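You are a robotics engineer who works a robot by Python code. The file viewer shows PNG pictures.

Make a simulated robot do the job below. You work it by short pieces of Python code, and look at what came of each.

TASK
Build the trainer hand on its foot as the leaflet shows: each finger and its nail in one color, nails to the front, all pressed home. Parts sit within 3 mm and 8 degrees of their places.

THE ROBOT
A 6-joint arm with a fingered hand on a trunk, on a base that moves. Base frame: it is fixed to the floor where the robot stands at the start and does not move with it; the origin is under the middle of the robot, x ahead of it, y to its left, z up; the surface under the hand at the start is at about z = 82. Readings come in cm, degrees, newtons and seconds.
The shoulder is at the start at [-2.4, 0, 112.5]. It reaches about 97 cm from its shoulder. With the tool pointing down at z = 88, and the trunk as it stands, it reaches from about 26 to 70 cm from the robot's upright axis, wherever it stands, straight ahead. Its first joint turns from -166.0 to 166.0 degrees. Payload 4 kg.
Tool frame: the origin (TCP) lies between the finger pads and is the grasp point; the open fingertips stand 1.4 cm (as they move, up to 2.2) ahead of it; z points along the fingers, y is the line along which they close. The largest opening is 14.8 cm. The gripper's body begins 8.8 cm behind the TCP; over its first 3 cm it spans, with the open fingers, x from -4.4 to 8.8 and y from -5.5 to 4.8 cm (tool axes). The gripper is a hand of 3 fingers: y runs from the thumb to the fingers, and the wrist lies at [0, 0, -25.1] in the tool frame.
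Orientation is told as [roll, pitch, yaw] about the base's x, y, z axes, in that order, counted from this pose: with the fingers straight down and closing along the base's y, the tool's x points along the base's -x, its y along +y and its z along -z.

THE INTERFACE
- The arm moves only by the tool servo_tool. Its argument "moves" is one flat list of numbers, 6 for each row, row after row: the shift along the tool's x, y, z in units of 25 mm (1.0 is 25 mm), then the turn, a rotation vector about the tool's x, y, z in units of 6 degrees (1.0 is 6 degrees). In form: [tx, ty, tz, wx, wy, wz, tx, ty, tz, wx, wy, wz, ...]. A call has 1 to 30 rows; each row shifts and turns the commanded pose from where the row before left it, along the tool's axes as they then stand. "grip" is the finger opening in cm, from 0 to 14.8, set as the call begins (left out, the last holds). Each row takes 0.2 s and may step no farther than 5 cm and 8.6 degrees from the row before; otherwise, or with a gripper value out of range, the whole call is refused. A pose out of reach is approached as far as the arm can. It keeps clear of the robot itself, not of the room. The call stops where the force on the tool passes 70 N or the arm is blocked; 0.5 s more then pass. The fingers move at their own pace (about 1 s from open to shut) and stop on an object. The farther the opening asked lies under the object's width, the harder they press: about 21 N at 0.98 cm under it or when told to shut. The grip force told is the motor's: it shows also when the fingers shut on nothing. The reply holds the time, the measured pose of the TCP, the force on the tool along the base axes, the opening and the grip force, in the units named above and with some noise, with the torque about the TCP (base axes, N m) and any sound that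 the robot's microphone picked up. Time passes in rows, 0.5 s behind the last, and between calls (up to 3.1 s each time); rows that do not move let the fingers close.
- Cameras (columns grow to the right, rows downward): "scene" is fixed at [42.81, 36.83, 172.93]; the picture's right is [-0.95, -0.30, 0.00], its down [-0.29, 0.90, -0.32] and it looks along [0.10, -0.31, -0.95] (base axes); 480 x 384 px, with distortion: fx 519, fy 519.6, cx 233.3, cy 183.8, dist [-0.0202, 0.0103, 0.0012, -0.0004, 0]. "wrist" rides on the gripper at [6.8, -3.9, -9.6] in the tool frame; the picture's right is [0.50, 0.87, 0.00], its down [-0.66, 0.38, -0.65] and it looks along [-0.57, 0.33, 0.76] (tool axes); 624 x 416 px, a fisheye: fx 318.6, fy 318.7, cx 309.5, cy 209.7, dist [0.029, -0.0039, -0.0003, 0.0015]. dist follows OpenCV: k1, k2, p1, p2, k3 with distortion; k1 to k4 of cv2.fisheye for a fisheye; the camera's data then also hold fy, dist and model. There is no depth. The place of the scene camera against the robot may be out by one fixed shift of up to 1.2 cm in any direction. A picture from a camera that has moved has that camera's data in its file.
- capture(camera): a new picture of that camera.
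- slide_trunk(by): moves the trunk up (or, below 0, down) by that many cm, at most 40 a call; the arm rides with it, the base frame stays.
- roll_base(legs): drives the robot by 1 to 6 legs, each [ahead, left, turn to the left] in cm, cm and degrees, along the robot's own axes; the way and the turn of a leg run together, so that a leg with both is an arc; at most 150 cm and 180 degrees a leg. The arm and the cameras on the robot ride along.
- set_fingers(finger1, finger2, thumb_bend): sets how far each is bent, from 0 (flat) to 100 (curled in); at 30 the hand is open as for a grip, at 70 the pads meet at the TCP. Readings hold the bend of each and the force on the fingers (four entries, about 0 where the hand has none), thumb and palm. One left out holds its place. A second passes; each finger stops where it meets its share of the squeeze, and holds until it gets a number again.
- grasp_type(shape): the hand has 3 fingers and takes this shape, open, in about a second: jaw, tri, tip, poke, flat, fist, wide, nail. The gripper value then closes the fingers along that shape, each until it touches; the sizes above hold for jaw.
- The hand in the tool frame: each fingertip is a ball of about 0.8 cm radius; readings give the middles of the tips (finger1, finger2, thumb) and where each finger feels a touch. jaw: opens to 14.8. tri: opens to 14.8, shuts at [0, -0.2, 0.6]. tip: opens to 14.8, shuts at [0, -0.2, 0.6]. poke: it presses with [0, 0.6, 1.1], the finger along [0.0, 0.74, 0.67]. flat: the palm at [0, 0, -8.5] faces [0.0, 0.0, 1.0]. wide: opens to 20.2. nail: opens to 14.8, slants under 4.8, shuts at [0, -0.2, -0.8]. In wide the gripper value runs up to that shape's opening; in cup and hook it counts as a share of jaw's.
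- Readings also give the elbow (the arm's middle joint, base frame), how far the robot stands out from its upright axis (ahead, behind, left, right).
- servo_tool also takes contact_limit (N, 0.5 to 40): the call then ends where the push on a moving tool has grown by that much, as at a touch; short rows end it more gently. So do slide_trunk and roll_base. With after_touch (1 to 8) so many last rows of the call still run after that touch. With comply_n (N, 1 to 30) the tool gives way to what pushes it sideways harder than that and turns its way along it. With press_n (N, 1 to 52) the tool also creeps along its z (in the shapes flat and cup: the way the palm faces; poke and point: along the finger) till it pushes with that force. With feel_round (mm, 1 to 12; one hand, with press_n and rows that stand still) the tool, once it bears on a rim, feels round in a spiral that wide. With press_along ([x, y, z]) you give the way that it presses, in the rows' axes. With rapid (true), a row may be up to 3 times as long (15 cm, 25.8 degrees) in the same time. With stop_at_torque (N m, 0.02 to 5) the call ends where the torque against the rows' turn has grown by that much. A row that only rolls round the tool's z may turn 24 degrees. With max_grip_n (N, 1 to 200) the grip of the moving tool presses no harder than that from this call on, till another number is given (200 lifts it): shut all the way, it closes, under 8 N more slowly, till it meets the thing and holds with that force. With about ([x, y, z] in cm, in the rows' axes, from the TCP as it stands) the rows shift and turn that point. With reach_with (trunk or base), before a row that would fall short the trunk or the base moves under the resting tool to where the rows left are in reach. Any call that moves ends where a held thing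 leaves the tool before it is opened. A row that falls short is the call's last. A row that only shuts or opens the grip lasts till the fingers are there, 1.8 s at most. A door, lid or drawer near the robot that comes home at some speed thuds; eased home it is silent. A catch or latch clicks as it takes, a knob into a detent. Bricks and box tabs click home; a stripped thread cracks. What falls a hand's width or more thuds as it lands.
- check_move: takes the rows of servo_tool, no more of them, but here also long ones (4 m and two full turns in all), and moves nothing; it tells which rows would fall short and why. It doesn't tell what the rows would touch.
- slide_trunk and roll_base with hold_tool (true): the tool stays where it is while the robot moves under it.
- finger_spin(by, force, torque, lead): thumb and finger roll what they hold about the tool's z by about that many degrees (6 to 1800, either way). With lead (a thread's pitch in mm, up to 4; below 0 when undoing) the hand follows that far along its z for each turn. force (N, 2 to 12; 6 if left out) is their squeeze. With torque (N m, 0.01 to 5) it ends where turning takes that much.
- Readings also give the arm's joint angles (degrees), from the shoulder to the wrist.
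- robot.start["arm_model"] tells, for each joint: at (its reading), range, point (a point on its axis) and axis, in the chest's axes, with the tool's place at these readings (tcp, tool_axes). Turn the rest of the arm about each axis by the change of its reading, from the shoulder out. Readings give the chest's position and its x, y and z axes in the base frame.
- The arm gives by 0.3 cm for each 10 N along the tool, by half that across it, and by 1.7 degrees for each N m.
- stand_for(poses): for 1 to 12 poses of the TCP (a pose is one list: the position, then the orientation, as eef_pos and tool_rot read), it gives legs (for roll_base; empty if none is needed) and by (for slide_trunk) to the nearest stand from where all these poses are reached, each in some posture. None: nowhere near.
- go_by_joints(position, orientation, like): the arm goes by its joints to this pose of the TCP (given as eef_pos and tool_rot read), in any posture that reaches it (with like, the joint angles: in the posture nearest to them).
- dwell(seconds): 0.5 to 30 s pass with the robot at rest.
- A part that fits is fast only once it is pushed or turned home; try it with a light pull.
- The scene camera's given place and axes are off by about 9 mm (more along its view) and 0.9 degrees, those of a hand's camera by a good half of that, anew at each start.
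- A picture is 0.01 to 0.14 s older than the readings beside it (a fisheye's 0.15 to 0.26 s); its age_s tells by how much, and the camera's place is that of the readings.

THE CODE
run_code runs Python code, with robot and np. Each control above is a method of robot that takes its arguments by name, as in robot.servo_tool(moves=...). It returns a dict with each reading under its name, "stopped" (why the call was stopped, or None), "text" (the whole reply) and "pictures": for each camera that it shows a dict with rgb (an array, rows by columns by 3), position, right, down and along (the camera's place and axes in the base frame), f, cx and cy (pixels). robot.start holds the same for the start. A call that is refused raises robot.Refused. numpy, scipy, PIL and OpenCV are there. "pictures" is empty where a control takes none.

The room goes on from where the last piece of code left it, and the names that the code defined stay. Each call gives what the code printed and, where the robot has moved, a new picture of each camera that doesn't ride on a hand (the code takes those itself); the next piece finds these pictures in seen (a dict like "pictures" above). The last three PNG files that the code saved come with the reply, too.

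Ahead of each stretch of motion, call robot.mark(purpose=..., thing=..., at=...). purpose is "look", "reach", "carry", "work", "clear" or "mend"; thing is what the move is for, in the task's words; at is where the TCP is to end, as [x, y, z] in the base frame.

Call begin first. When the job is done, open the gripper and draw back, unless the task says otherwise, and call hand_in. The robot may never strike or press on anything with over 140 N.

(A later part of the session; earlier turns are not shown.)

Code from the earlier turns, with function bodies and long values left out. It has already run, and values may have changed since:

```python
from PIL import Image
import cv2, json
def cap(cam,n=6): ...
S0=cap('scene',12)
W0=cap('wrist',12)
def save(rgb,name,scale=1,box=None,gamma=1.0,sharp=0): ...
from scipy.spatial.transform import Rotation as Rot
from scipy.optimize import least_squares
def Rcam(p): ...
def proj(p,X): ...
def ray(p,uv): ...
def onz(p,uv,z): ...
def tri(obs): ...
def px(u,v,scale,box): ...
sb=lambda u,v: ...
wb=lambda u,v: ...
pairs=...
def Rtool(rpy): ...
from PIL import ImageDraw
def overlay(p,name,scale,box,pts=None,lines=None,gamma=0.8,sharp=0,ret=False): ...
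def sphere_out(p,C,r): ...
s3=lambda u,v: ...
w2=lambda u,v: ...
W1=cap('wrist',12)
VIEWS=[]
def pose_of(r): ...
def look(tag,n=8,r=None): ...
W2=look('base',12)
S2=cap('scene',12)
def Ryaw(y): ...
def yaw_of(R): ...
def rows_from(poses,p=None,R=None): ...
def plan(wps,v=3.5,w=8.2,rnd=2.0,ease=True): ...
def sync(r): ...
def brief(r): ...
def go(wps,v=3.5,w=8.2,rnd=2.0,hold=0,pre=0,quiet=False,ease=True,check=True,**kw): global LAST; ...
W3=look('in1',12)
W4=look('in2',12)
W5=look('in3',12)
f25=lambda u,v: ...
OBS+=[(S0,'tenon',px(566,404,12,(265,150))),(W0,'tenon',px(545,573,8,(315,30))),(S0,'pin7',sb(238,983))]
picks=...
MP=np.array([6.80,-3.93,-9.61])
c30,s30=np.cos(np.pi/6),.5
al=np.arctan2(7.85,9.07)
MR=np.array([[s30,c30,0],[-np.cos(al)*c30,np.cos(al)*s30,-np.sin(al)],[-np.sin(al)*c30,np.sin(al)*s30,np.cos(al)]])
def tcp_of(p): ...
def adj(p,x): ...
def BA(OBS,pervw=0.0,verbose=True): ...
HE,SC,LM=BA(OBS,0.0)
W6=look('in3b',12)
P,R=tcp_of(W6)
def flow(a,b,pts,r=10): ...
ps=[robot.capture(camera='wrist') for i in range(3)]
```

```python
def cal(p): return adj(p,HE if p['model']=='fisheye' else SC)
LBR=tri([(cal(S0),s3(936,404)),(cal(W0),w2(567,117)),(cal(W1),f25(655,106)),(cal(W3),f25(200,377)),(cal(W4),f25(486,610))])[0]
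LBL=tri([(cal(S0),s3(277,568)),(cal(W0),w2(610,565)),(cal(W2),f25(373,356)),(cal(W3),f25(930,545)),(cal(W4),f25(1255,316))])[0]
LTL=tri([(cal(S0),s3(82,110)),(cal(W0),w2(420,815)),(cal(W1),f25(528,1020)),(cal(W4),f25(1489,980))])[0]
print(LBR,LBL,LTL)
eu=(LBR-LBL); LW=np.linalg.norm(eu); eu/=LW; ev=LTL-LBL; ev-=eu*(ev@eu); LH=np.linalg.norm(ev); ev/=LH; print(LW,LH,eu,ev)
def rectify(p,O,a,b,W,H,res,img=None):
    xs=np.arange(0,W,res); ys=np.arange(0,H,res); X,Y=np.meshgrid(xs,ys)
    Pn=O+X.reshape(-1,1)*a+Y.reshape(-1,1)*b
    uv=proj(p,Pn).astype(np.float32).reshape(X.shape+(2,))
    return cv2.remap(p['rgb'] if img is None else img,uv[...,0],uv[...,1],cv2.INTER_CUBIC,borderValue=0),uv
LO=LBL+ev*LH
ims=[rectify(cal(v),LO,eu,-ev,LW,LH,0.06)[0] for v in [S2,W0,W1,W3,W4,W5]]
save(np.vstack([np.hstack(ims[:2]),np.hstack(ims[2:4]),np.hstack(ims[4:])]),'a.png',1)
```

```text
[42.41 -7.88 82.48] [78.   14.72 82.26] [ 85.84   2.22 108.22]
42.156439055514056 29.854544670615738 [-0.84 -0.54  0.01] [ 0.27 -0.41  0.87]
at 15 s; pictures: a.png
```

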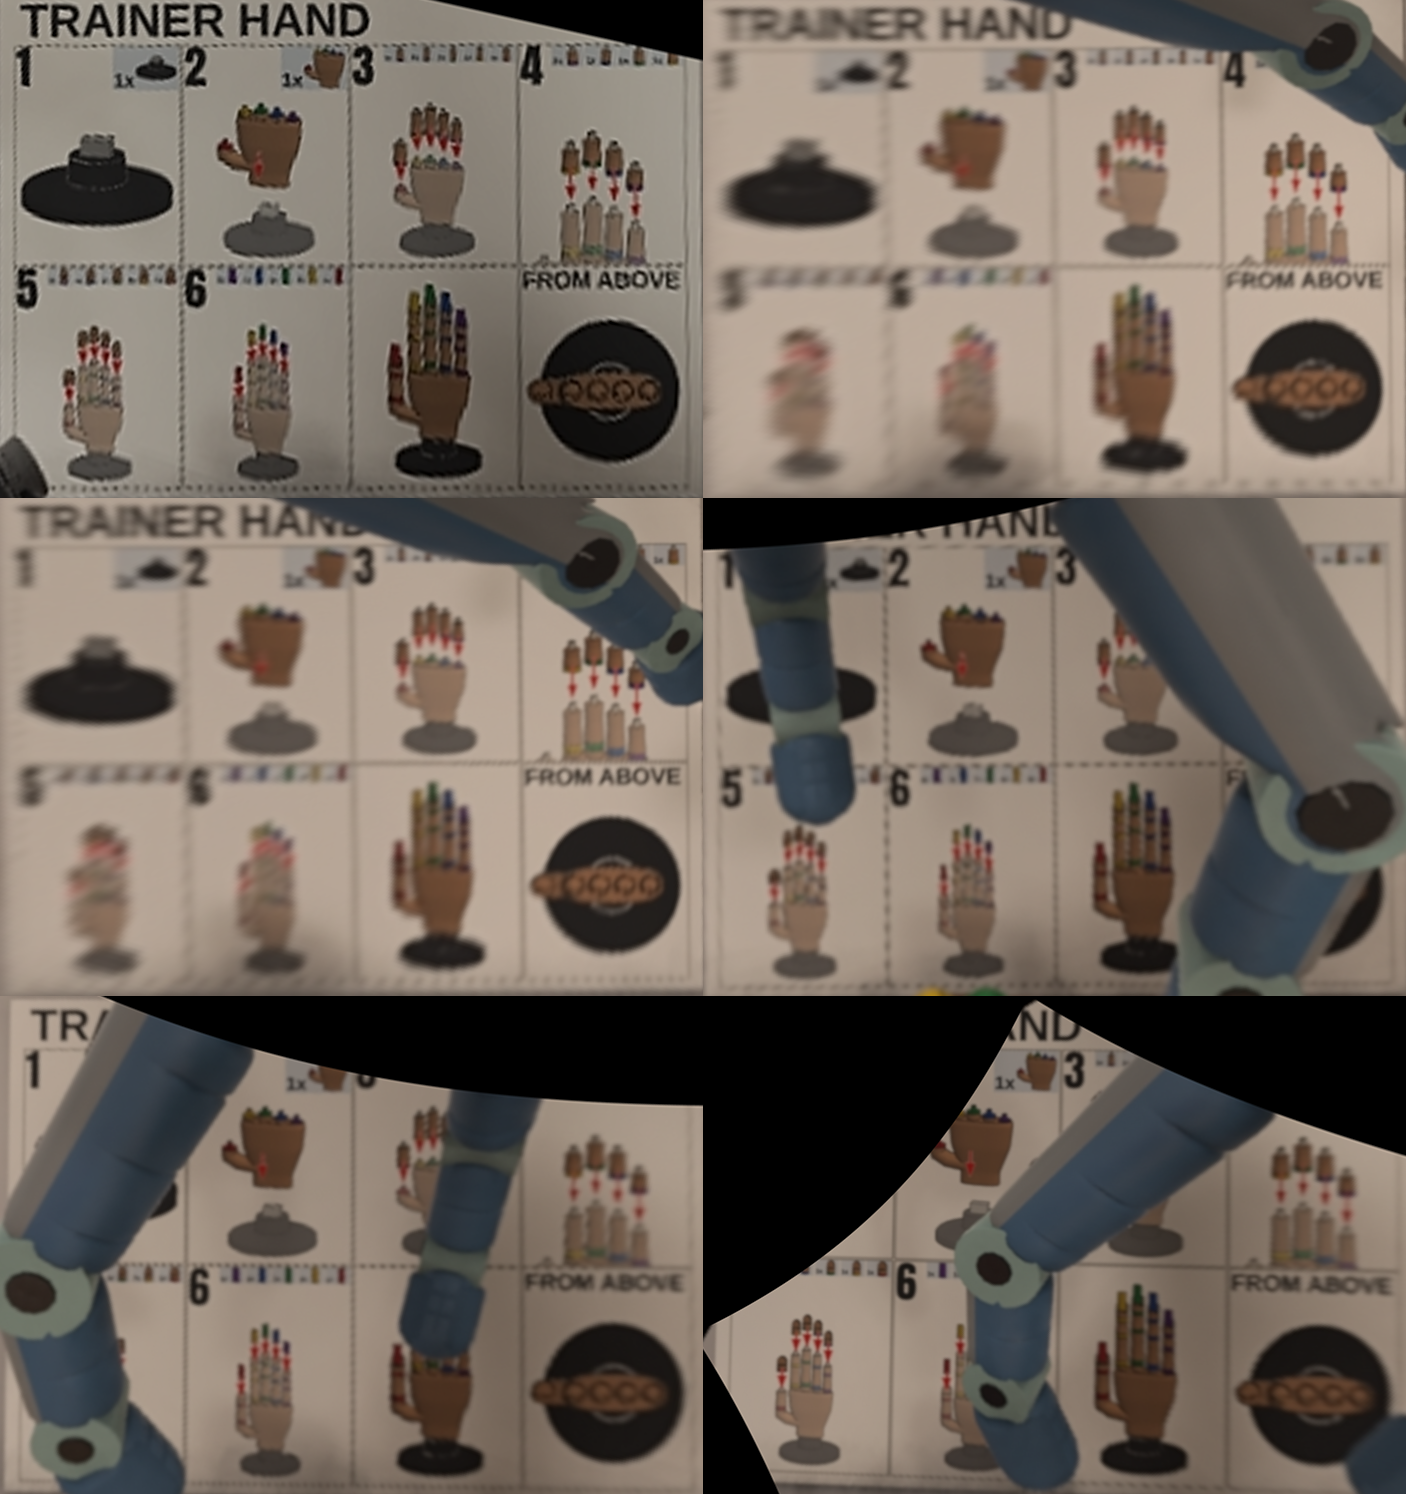

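```python
RES=0.06
def gray(a): return a.astype(np.float32).mean(2)
ref,refuv=rectify(cal(S2),LO,eu,-ev,LW,LH,RES)
cents=[(27,68),(195,68),(363,68),(535,68),(27,288),(195,288),(155,70),(325,70),(100,190),(262,140),(268,235),(435,130),(437,235),(600,160),(600,235),(95,355),(100,462),(262,350),(268,462),(430,320),(435,400),(438,460),(610,390),(555,280),(640,280),(60,22),(140,22),(230,22),(330,22),(265,275),(100,275),(440,55),(610,55)]
LOBS=[]
def submax(m):
    j,i=np.unravel_index(m.argmax(),m.shape)
    if not(0<i<m.shape[1]-1 and 0<j<m.shape[0]-1): return None
    dx=.5*(m[j,i-1]-m[j,i+1])/(m[j,i-1]-2*m[j,i]+m[j,i+1]); dy=.5*(m[j-1,i]-m[j+1,i])/(m[j-1,i]-2*m[j,i]+m[j+1,i])
    return i+dx,j+dy,m[j,i]
def leaf_match(v,vc=None,thr=0.9):
    vc=vc or cal(v); out=[]
    im,uv=rectify(vc,LO,eu,-ev,LW,LH,RES); pad=60
    G=cv2.copyMakeBorder(gray(im),pad,pad,pad,pad,cv2.BORDER_REPLICATE); Gr=cv2.copyMakeBorder(cv2.GaussianBlur(gray(ref),(0,0),1.5),pad,pad,pad,pad,cv2.BORDER_REPLICATE)
    bad=((im[...,2].astype(int)>im[...,0].astype(int)+3)|(im.sum(2)==0)).astype(np.uint8); bad=cv2.morphologyEx(bad,cv2.MORPH_OPEN,np.ones((13,13),np.uint8)); bad=cv2.copyMakeBorder(bad,pad,pad,pad,pad,cv2.BORDER_CONSTANT)
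    for n,(x,y) in enumerate(cents):
        h=80 if (x,y) in [(610,390),(100,190)] else (40 if 100<y<470 and y not in(275,280,288) else 20)
        h=min(h,x+pad-16,y+pad-16); s=14; X,Y=x+pad,y+pad
        if Y+h+s>=G.shape[0] or X+h+s>=G.shape[1]: continue
        if bad[Y-h:Y+h,X-h:X+h].mean()>0.01: continue
        m=cv2.matchTemplate(G[Y-h-s:Y+h+s+1,X-h-s:X+h+s+1],Gr[Y-h:Y+h+1,X-h:X+h+1],cv2.TM_CCOEFF_NORMED); o=submax(m)
        if o is None or o[2]<thr: continue
        Pn=LO+eu*(x+o[0]-s)*RES-ev*(y+o[1]-s)*RES; out.append((v,'L%d'%n,proj(vc,Pn)[0]))
    return out
for v in [W0,W1,W2,W3,W4,W5]:
    o=leaf_match(v,thr=0.86); print(v['tag'],len(o)); LOBS+=o
for n,(x,y) in enumerate(cents):
    if any(o[1]=='L%d'%n for o in LOBS): LOBS.append((S0,'L%d'%n,proj(cal(S2),LO+eu*x*RES-ev*y*RES)[0]))
_=BA(OBS+LOBS,0.0); _=BA(OBS+LOBS,0.15)
```

```text
start 21
stop 24
base 5
in1 15
in2 15
in3 10
he [ 0.37 -1.32 -0.17  0.37  0.66  0.43] +- [0.04 0.4  0.45 0.05 0.06 0.03] sc [ 0.09  0.53  1.25 -1.11  0.58 -0.31] cost 431.3231306059158
scene rms 0.33 mean [-0.  0.] dv [ 0.  0.  0.  0. -0. -0.]
start rms 0.58 mean [-0.37 -0.27] dv [-0.  0. -0.  0.  0.  0.]
stop rms 0.59 mean [ 0.1  -0.03] dv [ 0. -0. -0. -0.  0.  0.]
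base rms 0.41 mean [-0.18  0.07] dv [ 0. -0. -0.  0. -0. -0.]
in1 rms 0.95 mean [ 0.62 -0.06] dv [-0.  0.  0. -0.  0. -0.]
in2 rms 1.37 mean [-0.36 -0.04] dv [-0.  0. -0. -0. -0. -0.]
in3 rms 1.32 mean [-0.1   0.43] dv [-0.  0.  0. -0.  0. -0.]
he [-0.04 -0.59 -0.54  0.14  0.26  0.23] +- [0.12 0.43 0.49 0.13 0.23 0.24] sc [ 0.06 -0.53  0.75 -0.71  0.6  -0.15] cost 116.76391611268835
scene rms 0.19 mean [ 0.   -0.01] dv [ 0.   -0.01  0.01 -0.02  0.01 -0.  ]
start rms 0.25 mean [-0.   -0.02] dv [-0.05 -0.08 -0.02 -0.    0.11 -0.16]
stop rms 0.35 mean [-0.01 -0.04] dv [ 0.05 -0.01  0.04 -0.03  0.15 -0.18]
base rms 0.32 mean [0.02 0.02] dv [-0.03 -0.04 -0.14  0.04  0.17 -0.1 ]
in1 rms 0.28 mean [-0.03  0.  ] dv [ 0.2   0.1   0.1  -0.1   0.07 -0.06]
in2 rms 0.36 mean [-0.02 -0.02] dv [-0.02  0.01  0.01  0.05 -0.39  0.64]
in3 rms 0.27 mean [0.05 0.  ] dv [-0.11 -0.02 -0.04  0.04 -0.69  1.14]
at 15 s; pictures: none, as the robot has not moved
```

```python
LAST=r=robot.dwell(seconds=0.5); brief(r)
W7=look('in3c',12)
P,R=tcp_of(W7); print(P,yaw_of(R))
print(flow(W5,W7,[f25(*uv) for uv in picks[5].values()]+[f25(950,105),f25(1400,420),f25(455,440),f25(1153,404)]))
```

```text
{'stopped': None, 'clock': 15.6, 'eef_pos': [57.18, 13.61, 99.51], 'tool_rot': [-0.2, 0.2, -154.7], 'contact_force': [-0.4, -0.3, 0.6], 'ft_torque': [-0.03, 0.01, 0.0], 'opening': 7.5, 'grasp_force': 0.1, 'bend': [50.0, 50.0, 50.0], 'finger forces': [0.1, 0.0, 0.1, 0.1, 0.0, 0.0], 'fingertips': [[3.98, 2.26, 0.58], [-3.91, 2.36, 0.51], [-0.03, -4.54, 0.64]], 'joint angles': [28.8, 20.7, 0.0, 103.1, 5.1, 49.7, 28.7]}
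   > mean force: [-0.12, 0.04, -0.07]
[57.19 13.6  99.52] [  -0.23    0.32 -154.7 ]
[[ 0.5   4.61]
 [ 3.47 -0.25]
 [ 1.59  1.3 ]
 [-1.32  2.18]
 [-0.49  4.04]
 [-1.65  4.34]
 [ 0.75  2.81]
 [-4.58  2.  ]
 [ 5.18  2.62]
 [-4.   -2.61]
 [ 3.67 -6.78]
 [ 0.02  0.02]
 [-0.04 -0.02]]
at 16 s; pictures: scene
```

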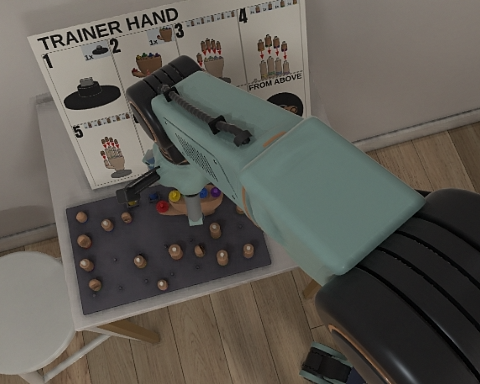

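```python
def BA(OBS,verbose=True,x0=None):
    names=sorted({o[1] for o in OBS if sum(q[1]==o[1] for q in OBS)>1}); OBS=[o for o in OBS if o[1] in names]; vs=[]
    for o in OBS:
        if not any(o[0] is v for v in vs): vs.append(o[0])
    X0=np.array([tri([(cal(o[0]),o[2]) for o in OBS if o[1]==n])[0] for n in names])
    grp=[(v,[names.index(o[1]) for o in OBS if o[0] is v],np.array([o[2] for o in OBS if o[0] is v]),np.array([0.3 if o[1][0]=='L' else (o[3] if len(o)>3 else 0.5) for o in OBS if o[0] is v])) for v in vs]
    nv=len(vs); sg=[np.array([.4,.4,.4,1.2,1.2,1.2]) if v.get('loose') else np.array([.03,.03,.03,.04,.04,.04]) for v in vs]
    Lix=[i for i,n in enumerate(names) if n[0]=='L']; Mix=[i for i,n in enumerate(names) if n[:3]=='mat']; Pix=[i for i,n in enumerate(names) if n[:3]=='pin']
    def res(x):
        X=x[12+6*nv:].reshape(-1,3); out=[]
        for j,(v,ix,uv,s) in enumerate(grp):
            q=adj(v,x[:6] if v['model']=='fisheye' else x[6:12]); q=adj(q,x[12+6*j:18+6*j]*sg[j])
            out.append(((proj(q,X[ix])-uv)/s[:,None]).ravel())
        out.append(x[:6]/[.4,.4,.4,.5,.5,.5]); out.append(x[6:12]/[1.,1.,1.3,.8,.8,.8]); out.append(x[12:12+6*nv])
        if Lix:
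            Y=X[Lix]-X[Lix].mean(0); n=np.linalg.svd(Y,full_matrices=False)[2][2]; n=n*np.sign(n[2]); out.append(Y@n/0.02)
        for ix in (Mix,Pix):
            if ix: out.append((X[ix,2]-X[ix,2].mean())/0.05)
        return np.concatenate(out)
    s=least_squares(res,np.r_[HE,SC,np.zeros(6*nv),X0.ravel()],loss='soft_l1',f_scale=1.5)
    x=s.x; rr=res(x); i=0; cov=np.linalg.inv(s.jac.T@s.jac)
    print('he',x[:6],'+-',np.sqrt(np.diag(cov))[:6],'tool',MR.T@x[:3],'sc',x[6:12],'cost',s.cost)
    for j,(v,ix,uv,sd) in enumerate(grp):
        e=rr[i:i+2*len(ix)].reshape(-1,2)*sd[:,None]; i+=2*len(ix); v['dv']=x[12+6*j:18+6*j]*sg[j]
        if verbose: print(v.get('tag','scene'),len(ix),'rms',np.sqrt((e**2).mean()).round(2),'dv',v['dv'])
    return x[:6],x[6:12],dict(zip(names,x[12+6*nv:].reshape(-1,3)))
def cal(p):
    q=adj(p,HE if p['model']=='fisheye' else SC)
    return adj(q,p['dv']) if 'dv' in p else q
for v in (W3,W4,W5): v['loose']=True
o5=[o for o in OBS+LOBS if o[0] is W5]
fl=flow(W5,W7,[o[2] for o in o5],7)
OBS+=[(W7,o[1],o[2]+f) for o,f in zip(o5,fl) if o[1][0]!='L']
LOBS+=leaf_match(W7,thr=0.86)
HE,SC,LM=BA(OBS+LOBS)
for k,v in LM.items():
    if k[0]!='L': print(k,v)
def tipsW(p):
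    P,R=tcp_of(p); return np.array(p['read']['fingertips'])@R.T+P
T=tipsW(W7)
overlay(cal(W7),'a.png',2.5,(0,0,624,416),T,[sphere_out(cal(W7),t,0.8) for t in T])
T=tipsW(W0)
overlay(cal(S0),'b.png',6,(260,0,480,140),T,[sphere_out(cal(S0),t,0.8) for t in T])
```

```text
he [ 0.03 -0.57 -0.55  0.09  0.46  0.1 ] +- [0.05 0.38 0.44 0.05 0.08 0.07] tool [ 0.7  -0.37 -0.04] sc [ 0.19 -0.54  0.74 -0.7   0.73 -0.06] cost 92.17699923353719
scene 49 rms 0.19 dv [ 0. -0.  0. -0.  0. -0.]
start 41 rms 0.27 dv [-0.02 -0.01 -0.02 -0.01 -0.01  0.  ]
stop 44 rms 0.39 dv [ 0.04  0.02  0.03  0.01 -0.03 -0.01]
base 18 rms 0.36 dv [-0.01  0.02 -0.07 -0.    0.03  0.03]
in1 33 rms 0.3 dv [ 0.17  0.09  0.04 -0.12 -0.15  0.14]
in2 28 rms 0.36 dv [-0.19  0.02 -0.05 -0.01 -0.88  0.96]
in3 19 rms 0.18 dv [-0.38 -0.02 -0.06 -0.03 -1.37  1.61]
in3c 18 rms 0.33 dv [ 0.   -0.04  0.05 -0.01  0.01 -0.03]
b1 [47.32 17.56 87.81]
b2 [72.32 20.6  86.05]
g1 [51.12 20.02 88.13]
g2 [50.92 10.41 86.2 ]
matFL [70.7  35.9  82.81]
matFR [42.96 17.83 82.81]
matNL [81.21 19.75 82.81]
matNR [53.5   1.71 82.76]
p1 [72.85 28.2  86.85]
p2 [59.57 27.31 85.16]
pin1 [50.09 13.28 83.18]
pin2 [54.92 22.5  83.16]
pin3 [58.76 24.95 83.14]
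pin4 [62.59 27.46 83.13]
pin5 [66.39 29.94 83.16]
pin6 [69.11 25.67 83.14]
pin7 [70.25 32.45 83.16]
r1 [59.21 21.41 86.91]
tenon [40.26  3.42 87.54]
y1 [53.88 15.82 87.64]
y2 [64.54 24.81 85.91]
at 16 s; pictures: a.png, b.png
```

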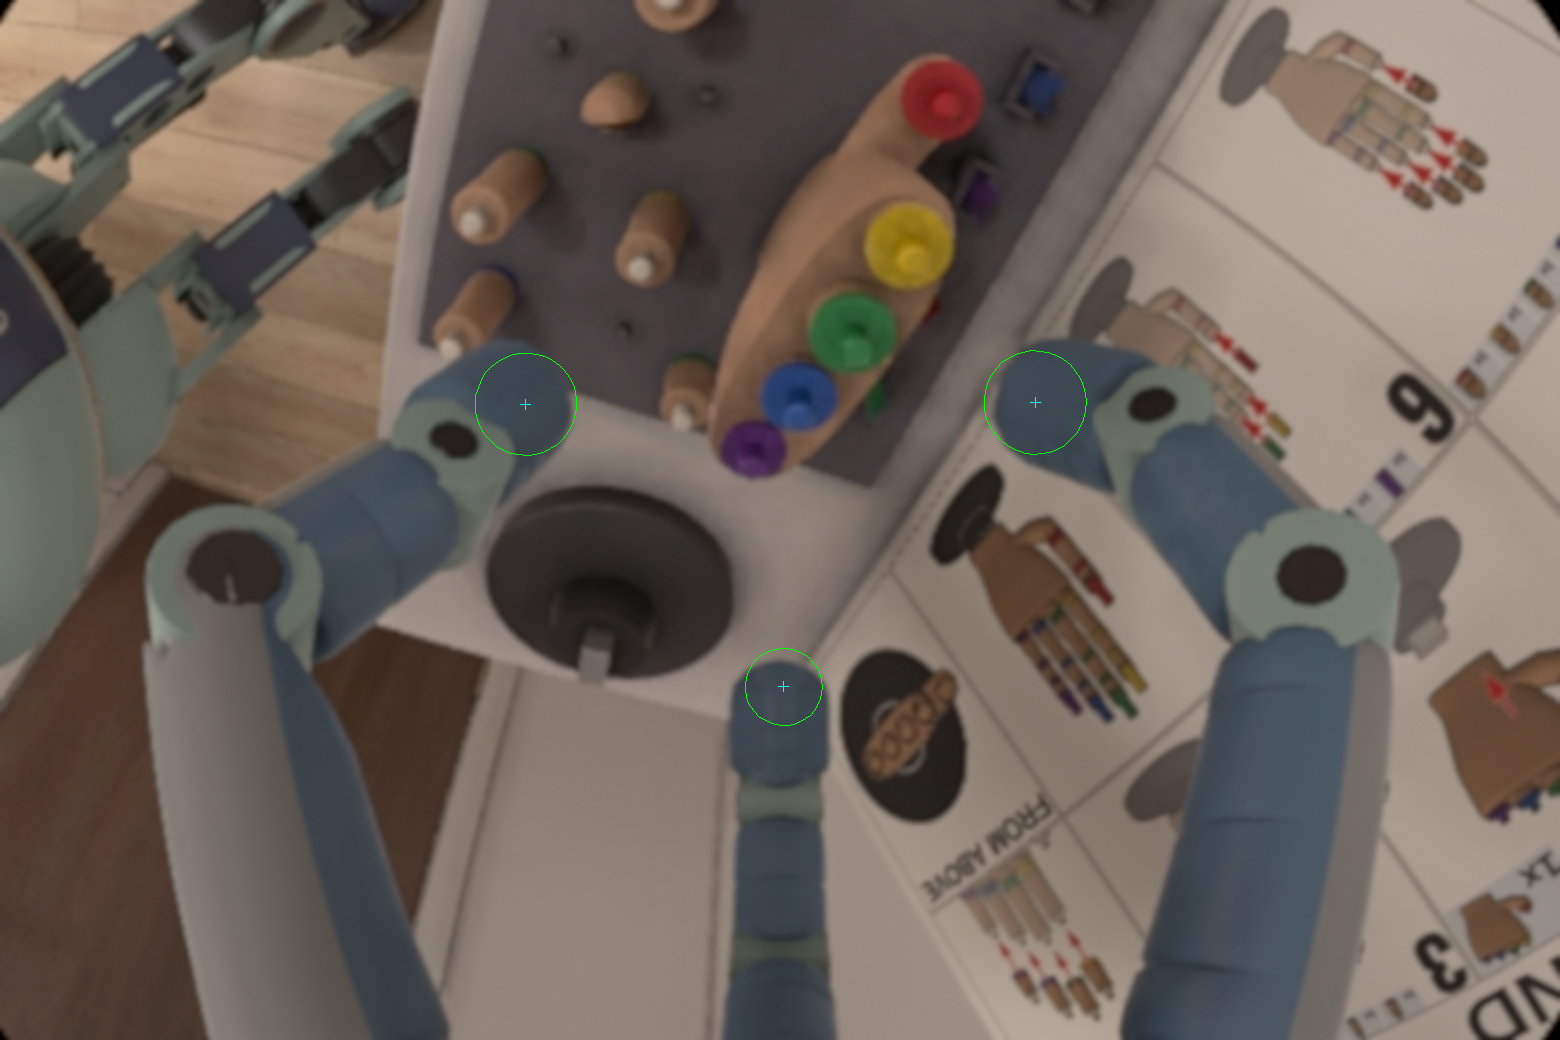

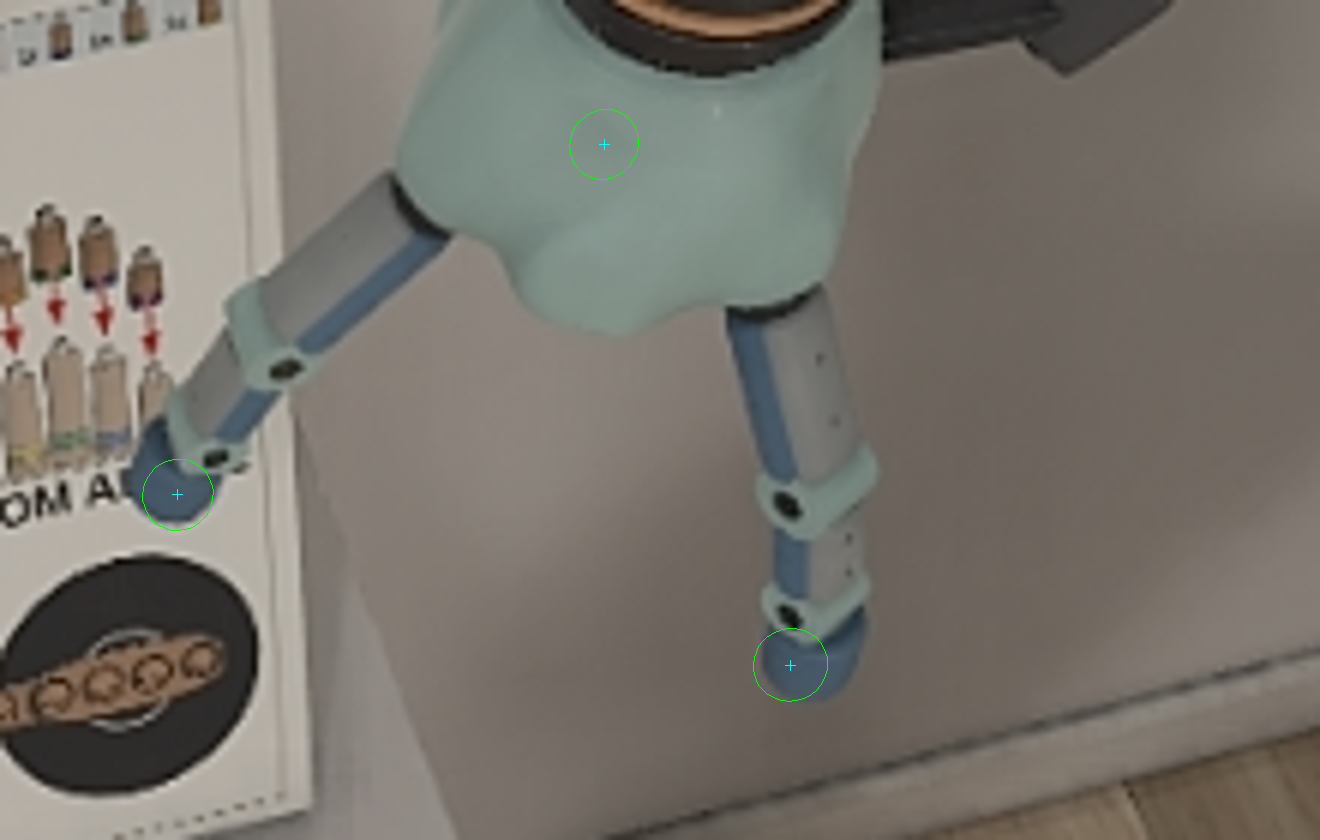

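```python
def vcam(p,X,size,n):
    """upright virtual pinhole view of point X; size cm wide, n px"""
    c=cal(p); a=np.array(X,float)-c['position']; d=np.linalg.norm(a); a/=d
    rgt=np.cross(a,[0,0,1.]); rgt/=np.linalg.norm(rgt); dn=np.cross(a,rgt)
    q=dict(position=c['position'],right=rgt,down=dn,along=a,f=d*n/size,fy=d*n/size,cx=(n-1)/2,cy=(n-1)/2,dist=np.zeros(5),model='radial')
    u,v=np.meshgrid(np.arange(n),np.arange(n)); Pn=c['position']+a+np.outer((u.ravel()-q['cx'])/q['f'],rgt)+np.outer((v.ravel()-q['cy'])/q['f'],dn)
    uv=proj(c,Pn).astype(np.float32).reshape(n,n,2)
    src=p['rgb'].astype(np.float32)
    if p['model']=='fisheye': src=src+1.0*(src-cv2.GaussianBlur(src,(0,0),1.3))
    q['rgb']=np.clip(cv2.remap(src,uv[...,0],uv[...,1],cv2.INTER_CUBIC,borderValue=0),0,255).astype(np.uint8); q['tag']=p.get('tag','scene')
    return q
def tile(p,X,size,n=300,pts=None,lines=None,gamma=0.7):
    q=vcam(p,X,size,n); im=overlay(q,None,1,(0,0,n,n),pts,lines,gamma,0,True)
    a=q['along']; ImageDraw.Draw(im).text((2,2),'%s az%d el%d d%d'%(q['tag'],np.degrees(np.arctan2(-a[1],-a[0])),np.degrees(np.arcsin(-a[2])),np.linalg.norm(X-q['position'])),fill=(255,255,0))
    return np.array(im)
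def sheet(tiles,ncol,name):
    while len(tiles)%ncol: tiles.append(np.zeros_like(tiles[0]))
    Image.fromarray(np.vstack([np.hstack(tiles[i:i+ncol]) for i in range(0,len(tiles),ncol)])).save(name)
sheet([tile(v,np.array([58,13,88.5]),14,500) for v in (S0,W0,W2,W3,W4,W7)],3,'a.png')
sheet([tile(v,np.array([40.26,3.42,86.5]),7,500,gamma=0.5) for v in (S0,W0,W1,W3,W5,W7)],3,'b.png')
D0={}
for k,uv in dict(b3=(150,436),r3=(170,605),g3=(246,911),p3=(466,438),y3=(978,672)).items(): D0[k]=onz(cal(S0),sb(*uv),84.2); print(k,D0[k])
N0={}
for k,uv in dict(yn=(502,330),bn=(657,290),rn=(962,205),gn=(1112,172)).items(): N0[k]=onz(cal(S0),sb(*uv),84.0); print(k,N0[k])
sheet([tile(v,D0[k],4,250) for k in D0 for v in (S0,W0,W2,W3,W4,W7)],6,'c.png')
```

```text
b3 [77.38 20.57 84.2 ]
r3 [75.15 24.44 84.2 ]
g3 [70.37 30.85 84.2 ]
p3 [69.71 18.17 84.2 ]
y3 [55.4  19.89 84.2 ]
yn [69.96 15.18 84.  ]
bn [66.55 12.97 84.  ]
rn [59.84  8.41 84.  ]
gn [56.43  6.37 84.  ]
at 16 s; pictures: a.png, b.png, c.png
```

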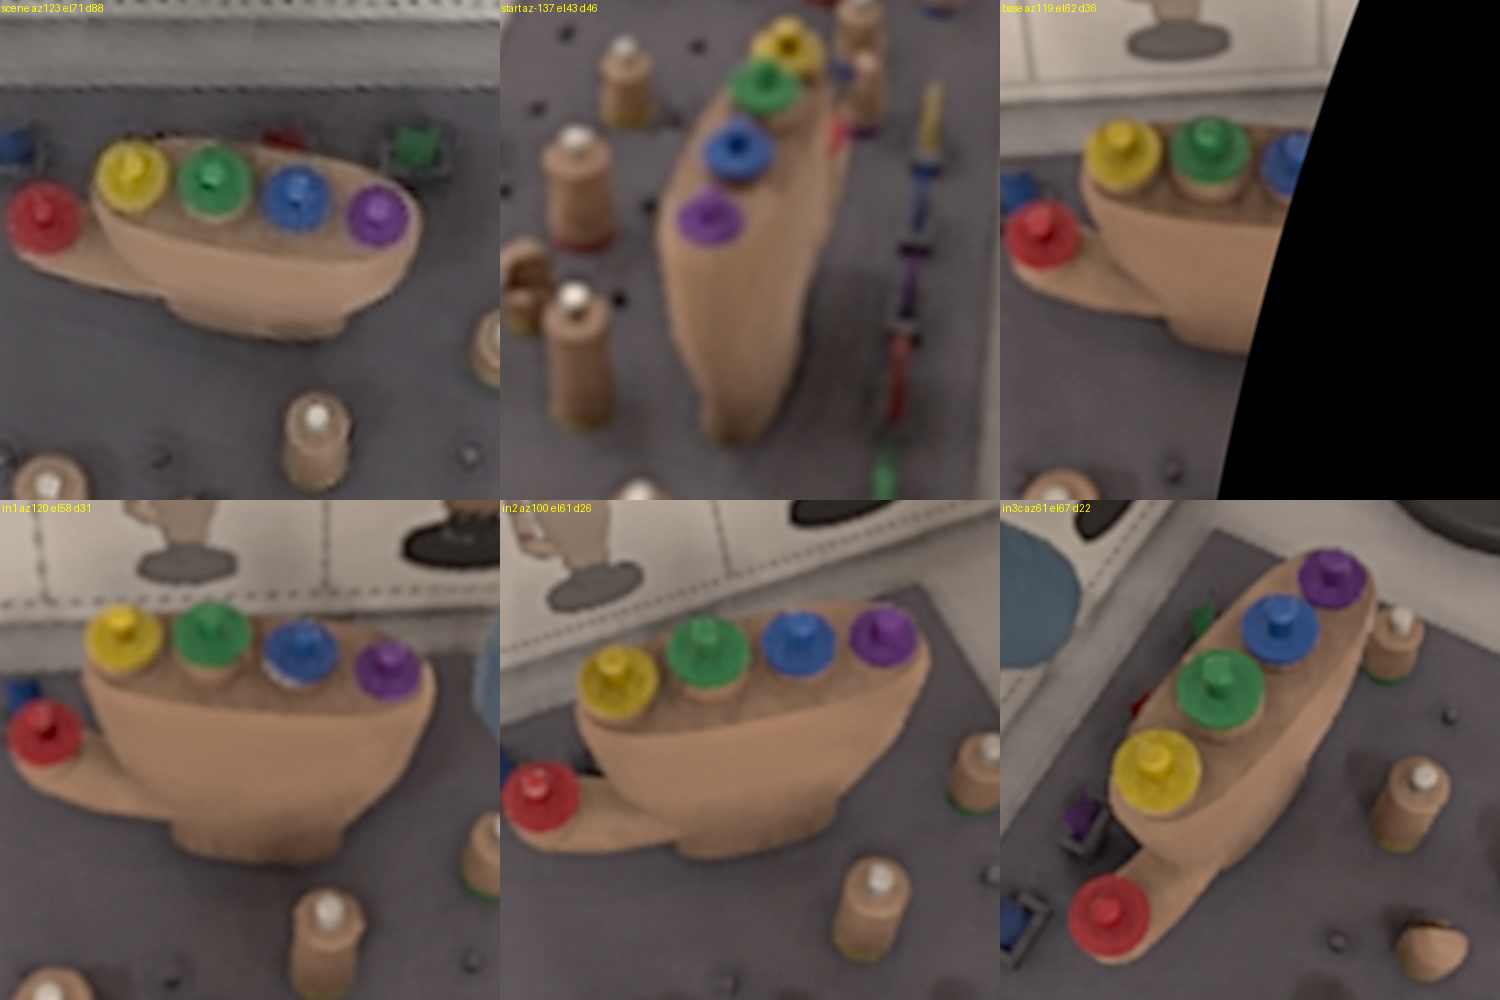

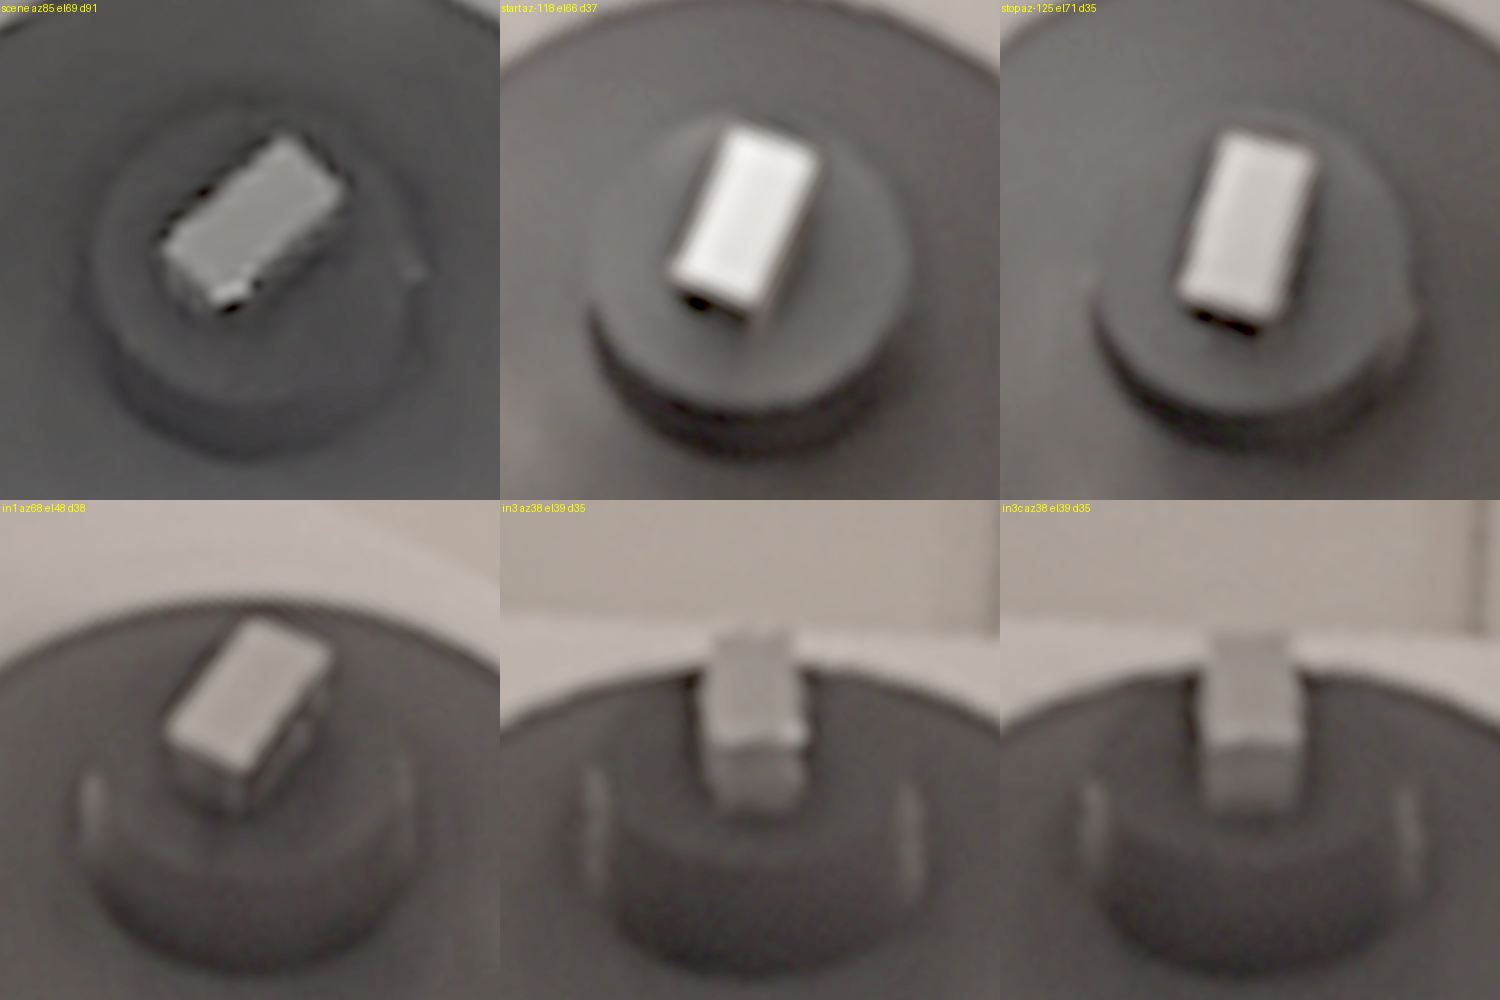

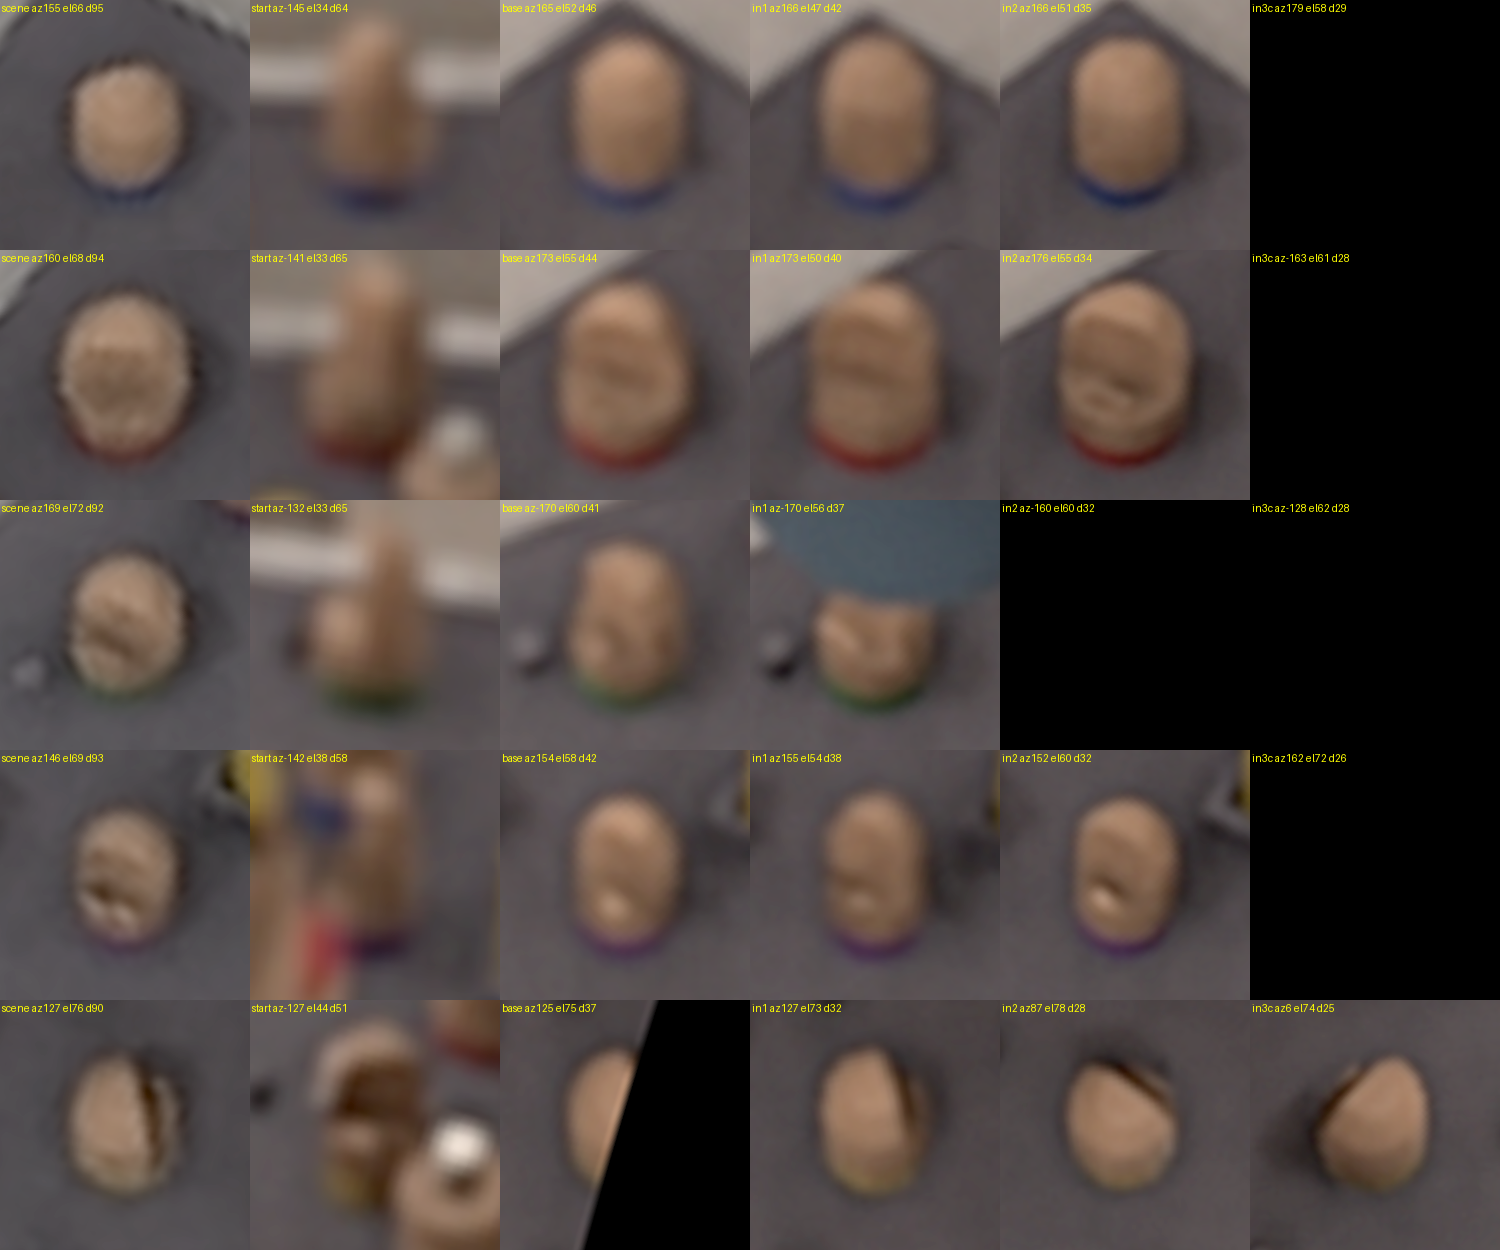

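```python
from scipy.ndimage import map_coordinates, gaussian_filter1d
def feat(p,chroma=1.5):
    key='_f%.1f'%chroma
    if key not in p:
        a=p['rgb'].astype(np.float32); g=a.mean(2,keepdims=True); p[key]=g+chroma*(a-g)
    return p[key]
def edgefit(model,x0,search=(4,2.5,2),prior=None,chroma=1.5,minedge=3,verbose=True,fs=0.4):
    """model(x)-> list of (calibrated view, pts(N,3) polyline, optional mask)"""
    x=np.array(x0,float)
    for sr in search:
        tg=[]
        for it in model(x):
            v,Pn=it[0],it[1]; uv=proj(v,Pn); t=np.gradient(uv,axis=0); t/=np.linalg.norm(t,axis=1,keepdims=True)+1e-9; n=np.stack([t[:,1],-t[:,0]],1)
            s=np.arange(-sr-1,sr+1.01,0.25); Q=uv[:,None,:]+s[None,:,None]*n[:,None,:]; F=feat(v,chroma)
            prof=np.stack([map_coordinates(F[...,c],[Q[...,1],Q[...,0]],order=1,mode='nearest') for c in range(3)],-1)
            g=np.linalg.norm(gaussian_filter1d(prof,2.5,axis=1,order=1,mode='nearest'),axis=2)*4
            gw=g*np.exp(-.5*(s/(1.3*sr))**2); gw[:,:4]=0; gw[:,-4:]=0; j=gw.argmax(1); I=np.arange(len(j))
            for _ in range(3): j=np.clip(j+np.where(g[I,np.minimum(j+1,len(s)-1)]>g[I,j],1,np.where(g[I,np.maximum(j-1,0)]>g[I,j],-1,0)),1,len(s)-2)
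            a,b,c=g[I,j-1],g[I,j],g[I,j+1]; off=s[j]+.25*np.clip(.5*(a-c)/(a-2*b+c-1e-9),-1,1)
            H,Wd=F.shape[:2]; w=((b>minedge)&(b>=a)&(b>=c)&(uv[:,0]>3)&(uv[:,0]<Wd-4)&(uv[:,1]>3)&(uv[:,1]<H-4))*np.minimum(1,b/(3*minedge))
            if len(it)>2 and it[2] is not None: w=w*it[2]
            tg.append((uv+off[:,None]*n,n,w))
        def res(x):
            o=[((proj(it[0],it[1])-e)*n).sum(1)*w for it,(e,n,w) in zip(model(x),tg)]
            if prior is not None: o.append(np.atleast_1d(prior(x)))
            return np.concatenate(o)
        s=least_squares(res,x,loss='cauchy',f_scale=fs); x=s.x
    r=res(x); nz=r[r!=0]
    if verbose: print('fit',x,'n',len(nz),'med|e| %.2f'%np.median(np.abs(nz)))
    return x
def circ(C,r,a0=0,a1=360,n=48):
    t=np.radians(np.linspace(a0,a1,n)); return np.array(C,float)+r*np.stack([np.cos(t),np.sin(t),0*t],1)
def U(a): return np.array([np.cos(np.radians(a)),np.sin(np.radians(a)),0])
Z=np.array([0,0,1.])
cv_={t:cal(v) for t,v in dict(S0=S0,W0=W0,W1=W1,W2=W2,W3=W3,W4=W4,W7=W7).items()}
ini=dict(p=((1090,260),(522,404),(702,451),(753,450)),b=((995,265),(578,432),(771,439),(798,397)),g=((898,270),(635,460),(845,428),(852,332)),y=((802,287),(693,473),(918,400),(908,245)),r=((716,361),(764,427),(975,303),(941,99)))
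DISC={}
for k,(a,b,c,d) in ini.items():
    X,e=tri([(cv_['S0'],sb(*a)),(cv_['W3'],f25(*b)),(cv_['W4'],f25(*c)),(cv_['W7'],f25(*d))])
    vs=['S0','W3','W4','W7']+(['W0','W1'] if k in 'pbg' else [])+(['W2'] if k in 'ryg' else [])
    DISC[k]=edgefit(lambda x:[(cv_[t],circ(x[:3],x[3])) for t in vs],np.r_[X,0.87],search=(2.5,2,1.5),chroma=2.5)
A=np.array([DISC[k][:2] for k in 'pbgyr']); d=np.linalg.svd(A-A.mean(0))[2][0]; d*=np.sign(d[0]); PYAW=np.degrees(np.arctan2(d[1],d[0])); print('palm yaw',PYAW,(A-A[:4].mean(0))@d,(A-A[:4].mean(0))@[-d[1],d[0]],A[:4].mean(0))
def rect_lines(C,yaw,a,b,n=10):
    u,w=U(yaw),U(yaw+90); t=np.linspace(-.75,.75,n)[:,None]; C=np.array(C,float)
    return [C+a*u*t+b*w,C+a*u*t-b*w,C+a*u+b*w*t,C-a*u+b*w*t]
TEN=edgefit(lambda x:[(cv_[t],L) for t in ('S0','W0','W1','W3') for L in rect_lines(x[:3],x[3],x[4],x[5])],[40.26,3.42,87.54,38,1.15,.6],search=(3,2,1.5),chroma=1)
sheet([tile(v,np.array([58,13,90]),14,500,lines=[circ(x[:3],x[3]) for x in DISC.values()]) for v in (W3,W4,W7)]+[tile(v,np.array([40.26,3.42,86.5]),7,500,gamma=0.5,lines=rect_lines(TEN[:3],*TEN[3:])) for v in (W0,W3,W7)],3,'a.png')
```

```text
fit [54.9  11.49 92.66  0.87] n 288 med|e| 0.26
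fit [56.88 12.39 93.16  0.91] n 288 med|e| 0.25
fit [58.91 13.3  93.56  0.96] n 332 med|e| 0.24
fit [60.92 14.21 93.14  0.94] n 239 med|e| 0.28
fit [63.4  15.33 88.23  1.08] n 240 med|e| 0.20
palm yaw 24.306589558036052 [-3.3  -1.12  1.1   3.31  6.04] [-0. -0. -0.  0. -0.] [57.9  12.85]
fit [40.22  3.42 87.7  40.34  1.19  0.6 ] n 160 med|e| 0.14
at 16 s; pictures: a.png
```

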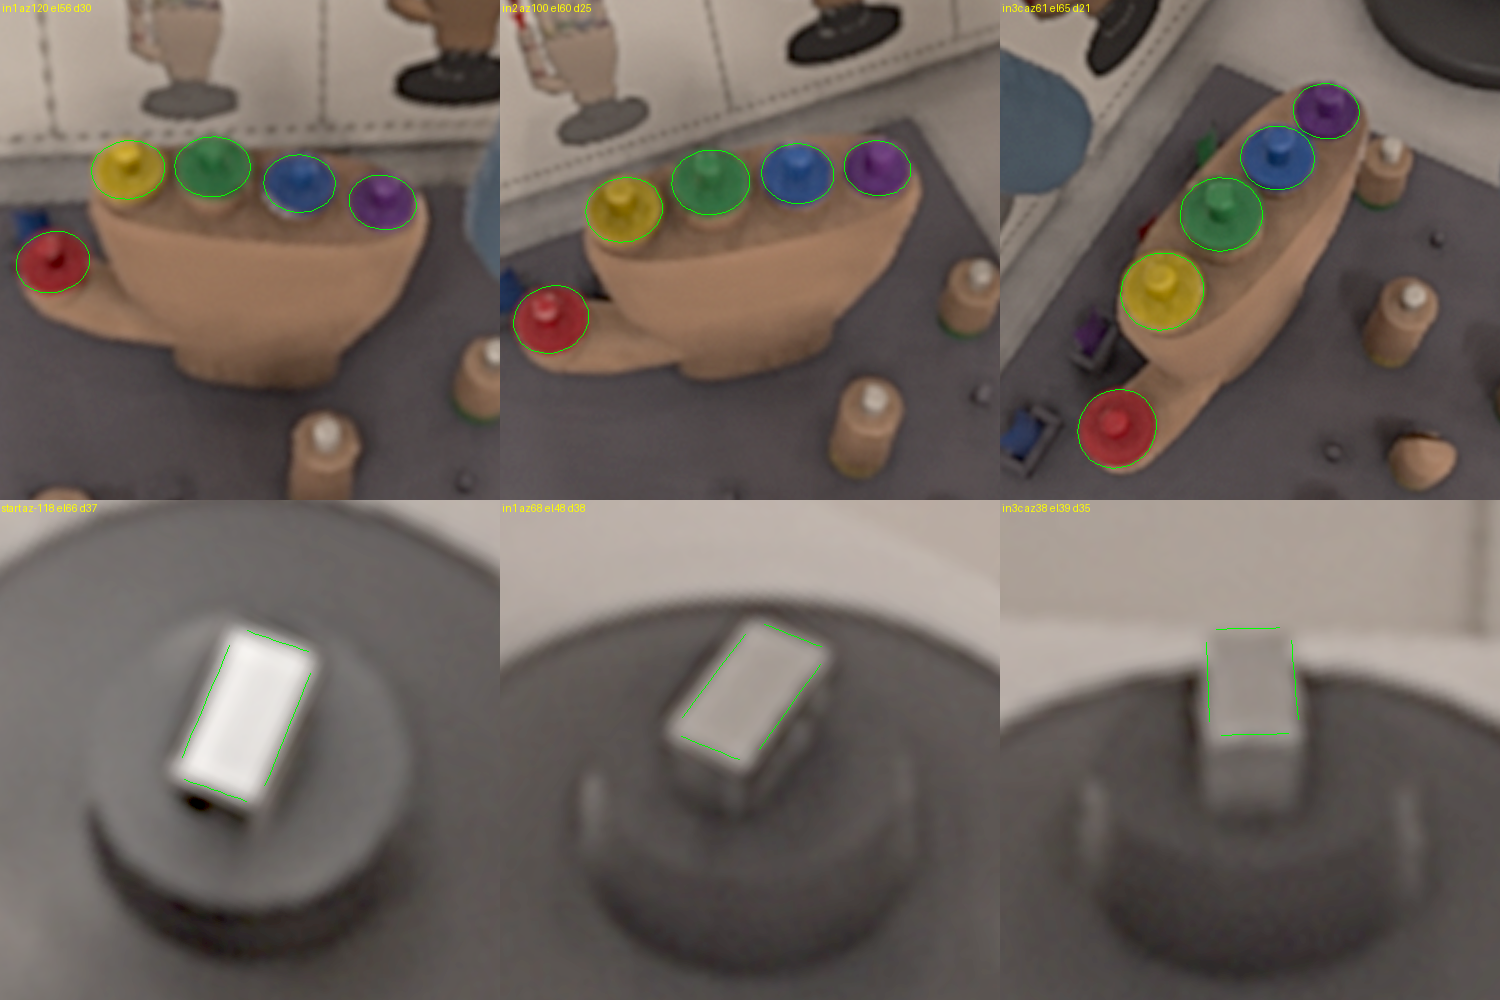

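```python
PC=np.r_[A[:4].mean(0),0]
def sell(C,yaw,a,b,e,a0=0,a1=360,n=60):
    t=np.radians(np.linspace(a0,a1,n)); c,s=np.cos(t),np.sin(t)
    return np.array(C,float)+np.outer(a*np.sign(c)*np.abs(c)**(2/e),U(yaw))+np.outer(b*np.sign(s)*np.abs(s)**(2/e),U(yaw+90))
def mt(x):
    C=PC+Z*x[0]; return [(cv_['W3'],sell(C,PYAW,x[1],x[2],x[3],20,160)),(cv_['W4'],sell(C,PYAW,x[1],x[2],x[3],20,160)),(cv_['W7'],sell(C,PYAW,x[1],x[2],x[3],30,140)),(cv_['S0'],sell(C,PYAW,x[1],x[2],x[3],20,160)),(cv_['S0'],sell(C,PYAW,x[1],x[2],x[3],170,330)),(cv_['W7'],sell(C,PYAW,x[1],x[2],x[3],220,330))]
TOP=edgefit(mt,[92.4,4.5,1.4,2.6],minedge=1.5,chroma=1)
def mb(x):
    C=PC+Z*x[0]+U(PYAW)*x[4]; return [(cv_['W3'],sell(C,PYAW,x[1],x[2],x[3],10,170)),(cv_['W4'],sell(C,PYAW,x[1],x[2],x[3],10,160)),(cv_['S0'],sell(C,PYAW,x[1],x[2],x[3],10,170)),(cv_['W0'],sell(C,PYAW,x[1],x[2],x[3],140,250)),(cv_['W1'],sell(C,PYAW,x[1],x[2],x[3],140,250))]
BOT=edgefit(mb,[82.8,2.6,1.3,2.6,0],minedge=1.5)
L=[sell(PC+Z*TOP[0],PYAW,*TOP[1:]),sell(PC+Z*BOT[0]+U(PYAW)*BOT[4],PYAW,*BOT[1:4])]
sheet([tile(v,np.array([58,13,88.5]),14,500,lines=L) for v in (S0,W0,W1,W3,W4,W7)],3,'a.png')
BOSS=edgefit(lambda x:[(cv_[t],circ(x[:3],x[3],a-70,a+70)) for t,a in (('S0',85),('W0',-118),('W1',-125),('W3',68),('W7',38))],[40.22,3.42,86.4,2.2],minedge=1,chroma=1)
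BASE=edgefit(lambda x:[(cv_[t],circ(x[:3],x[3],a+110,a+250)) for t,a in (('S0',85),('W0',-118),('W1',-125),('W3',68),('W7',38))],[40.22,3.42,83.5,6],minedge=3,chroma=1)
sheet([tile(v,np.array([40.26,3.42,85]),14,500,gamma=0.5,lines=[circ(BOSS[:3],BOSS[3]),circ(BASE[:3],BASE[3])]) for v in (W0,W3,W7)],3,'b.png')
im=rectify(cal(W7),LO+eu*18-ev*15,eu,-ev,24,14.7,0.016)[0]; save(im,'c.png',1,None,0.7,0)
```

```text
fit [92.61  4.39  1.53  2.53] n 360 med|e| 0.18
fit [83.15  2.66  0.94  2.69 -0.02] n 298 med|e| 0.15
fit [40.22  3.41 86.25  2.21] n 240 med|e| 0.13
fit [40.22  3.4  83.47  5.97] n 240 med|e| 0.10
at 16 s; pictures: a.png, b.png, c.png
```

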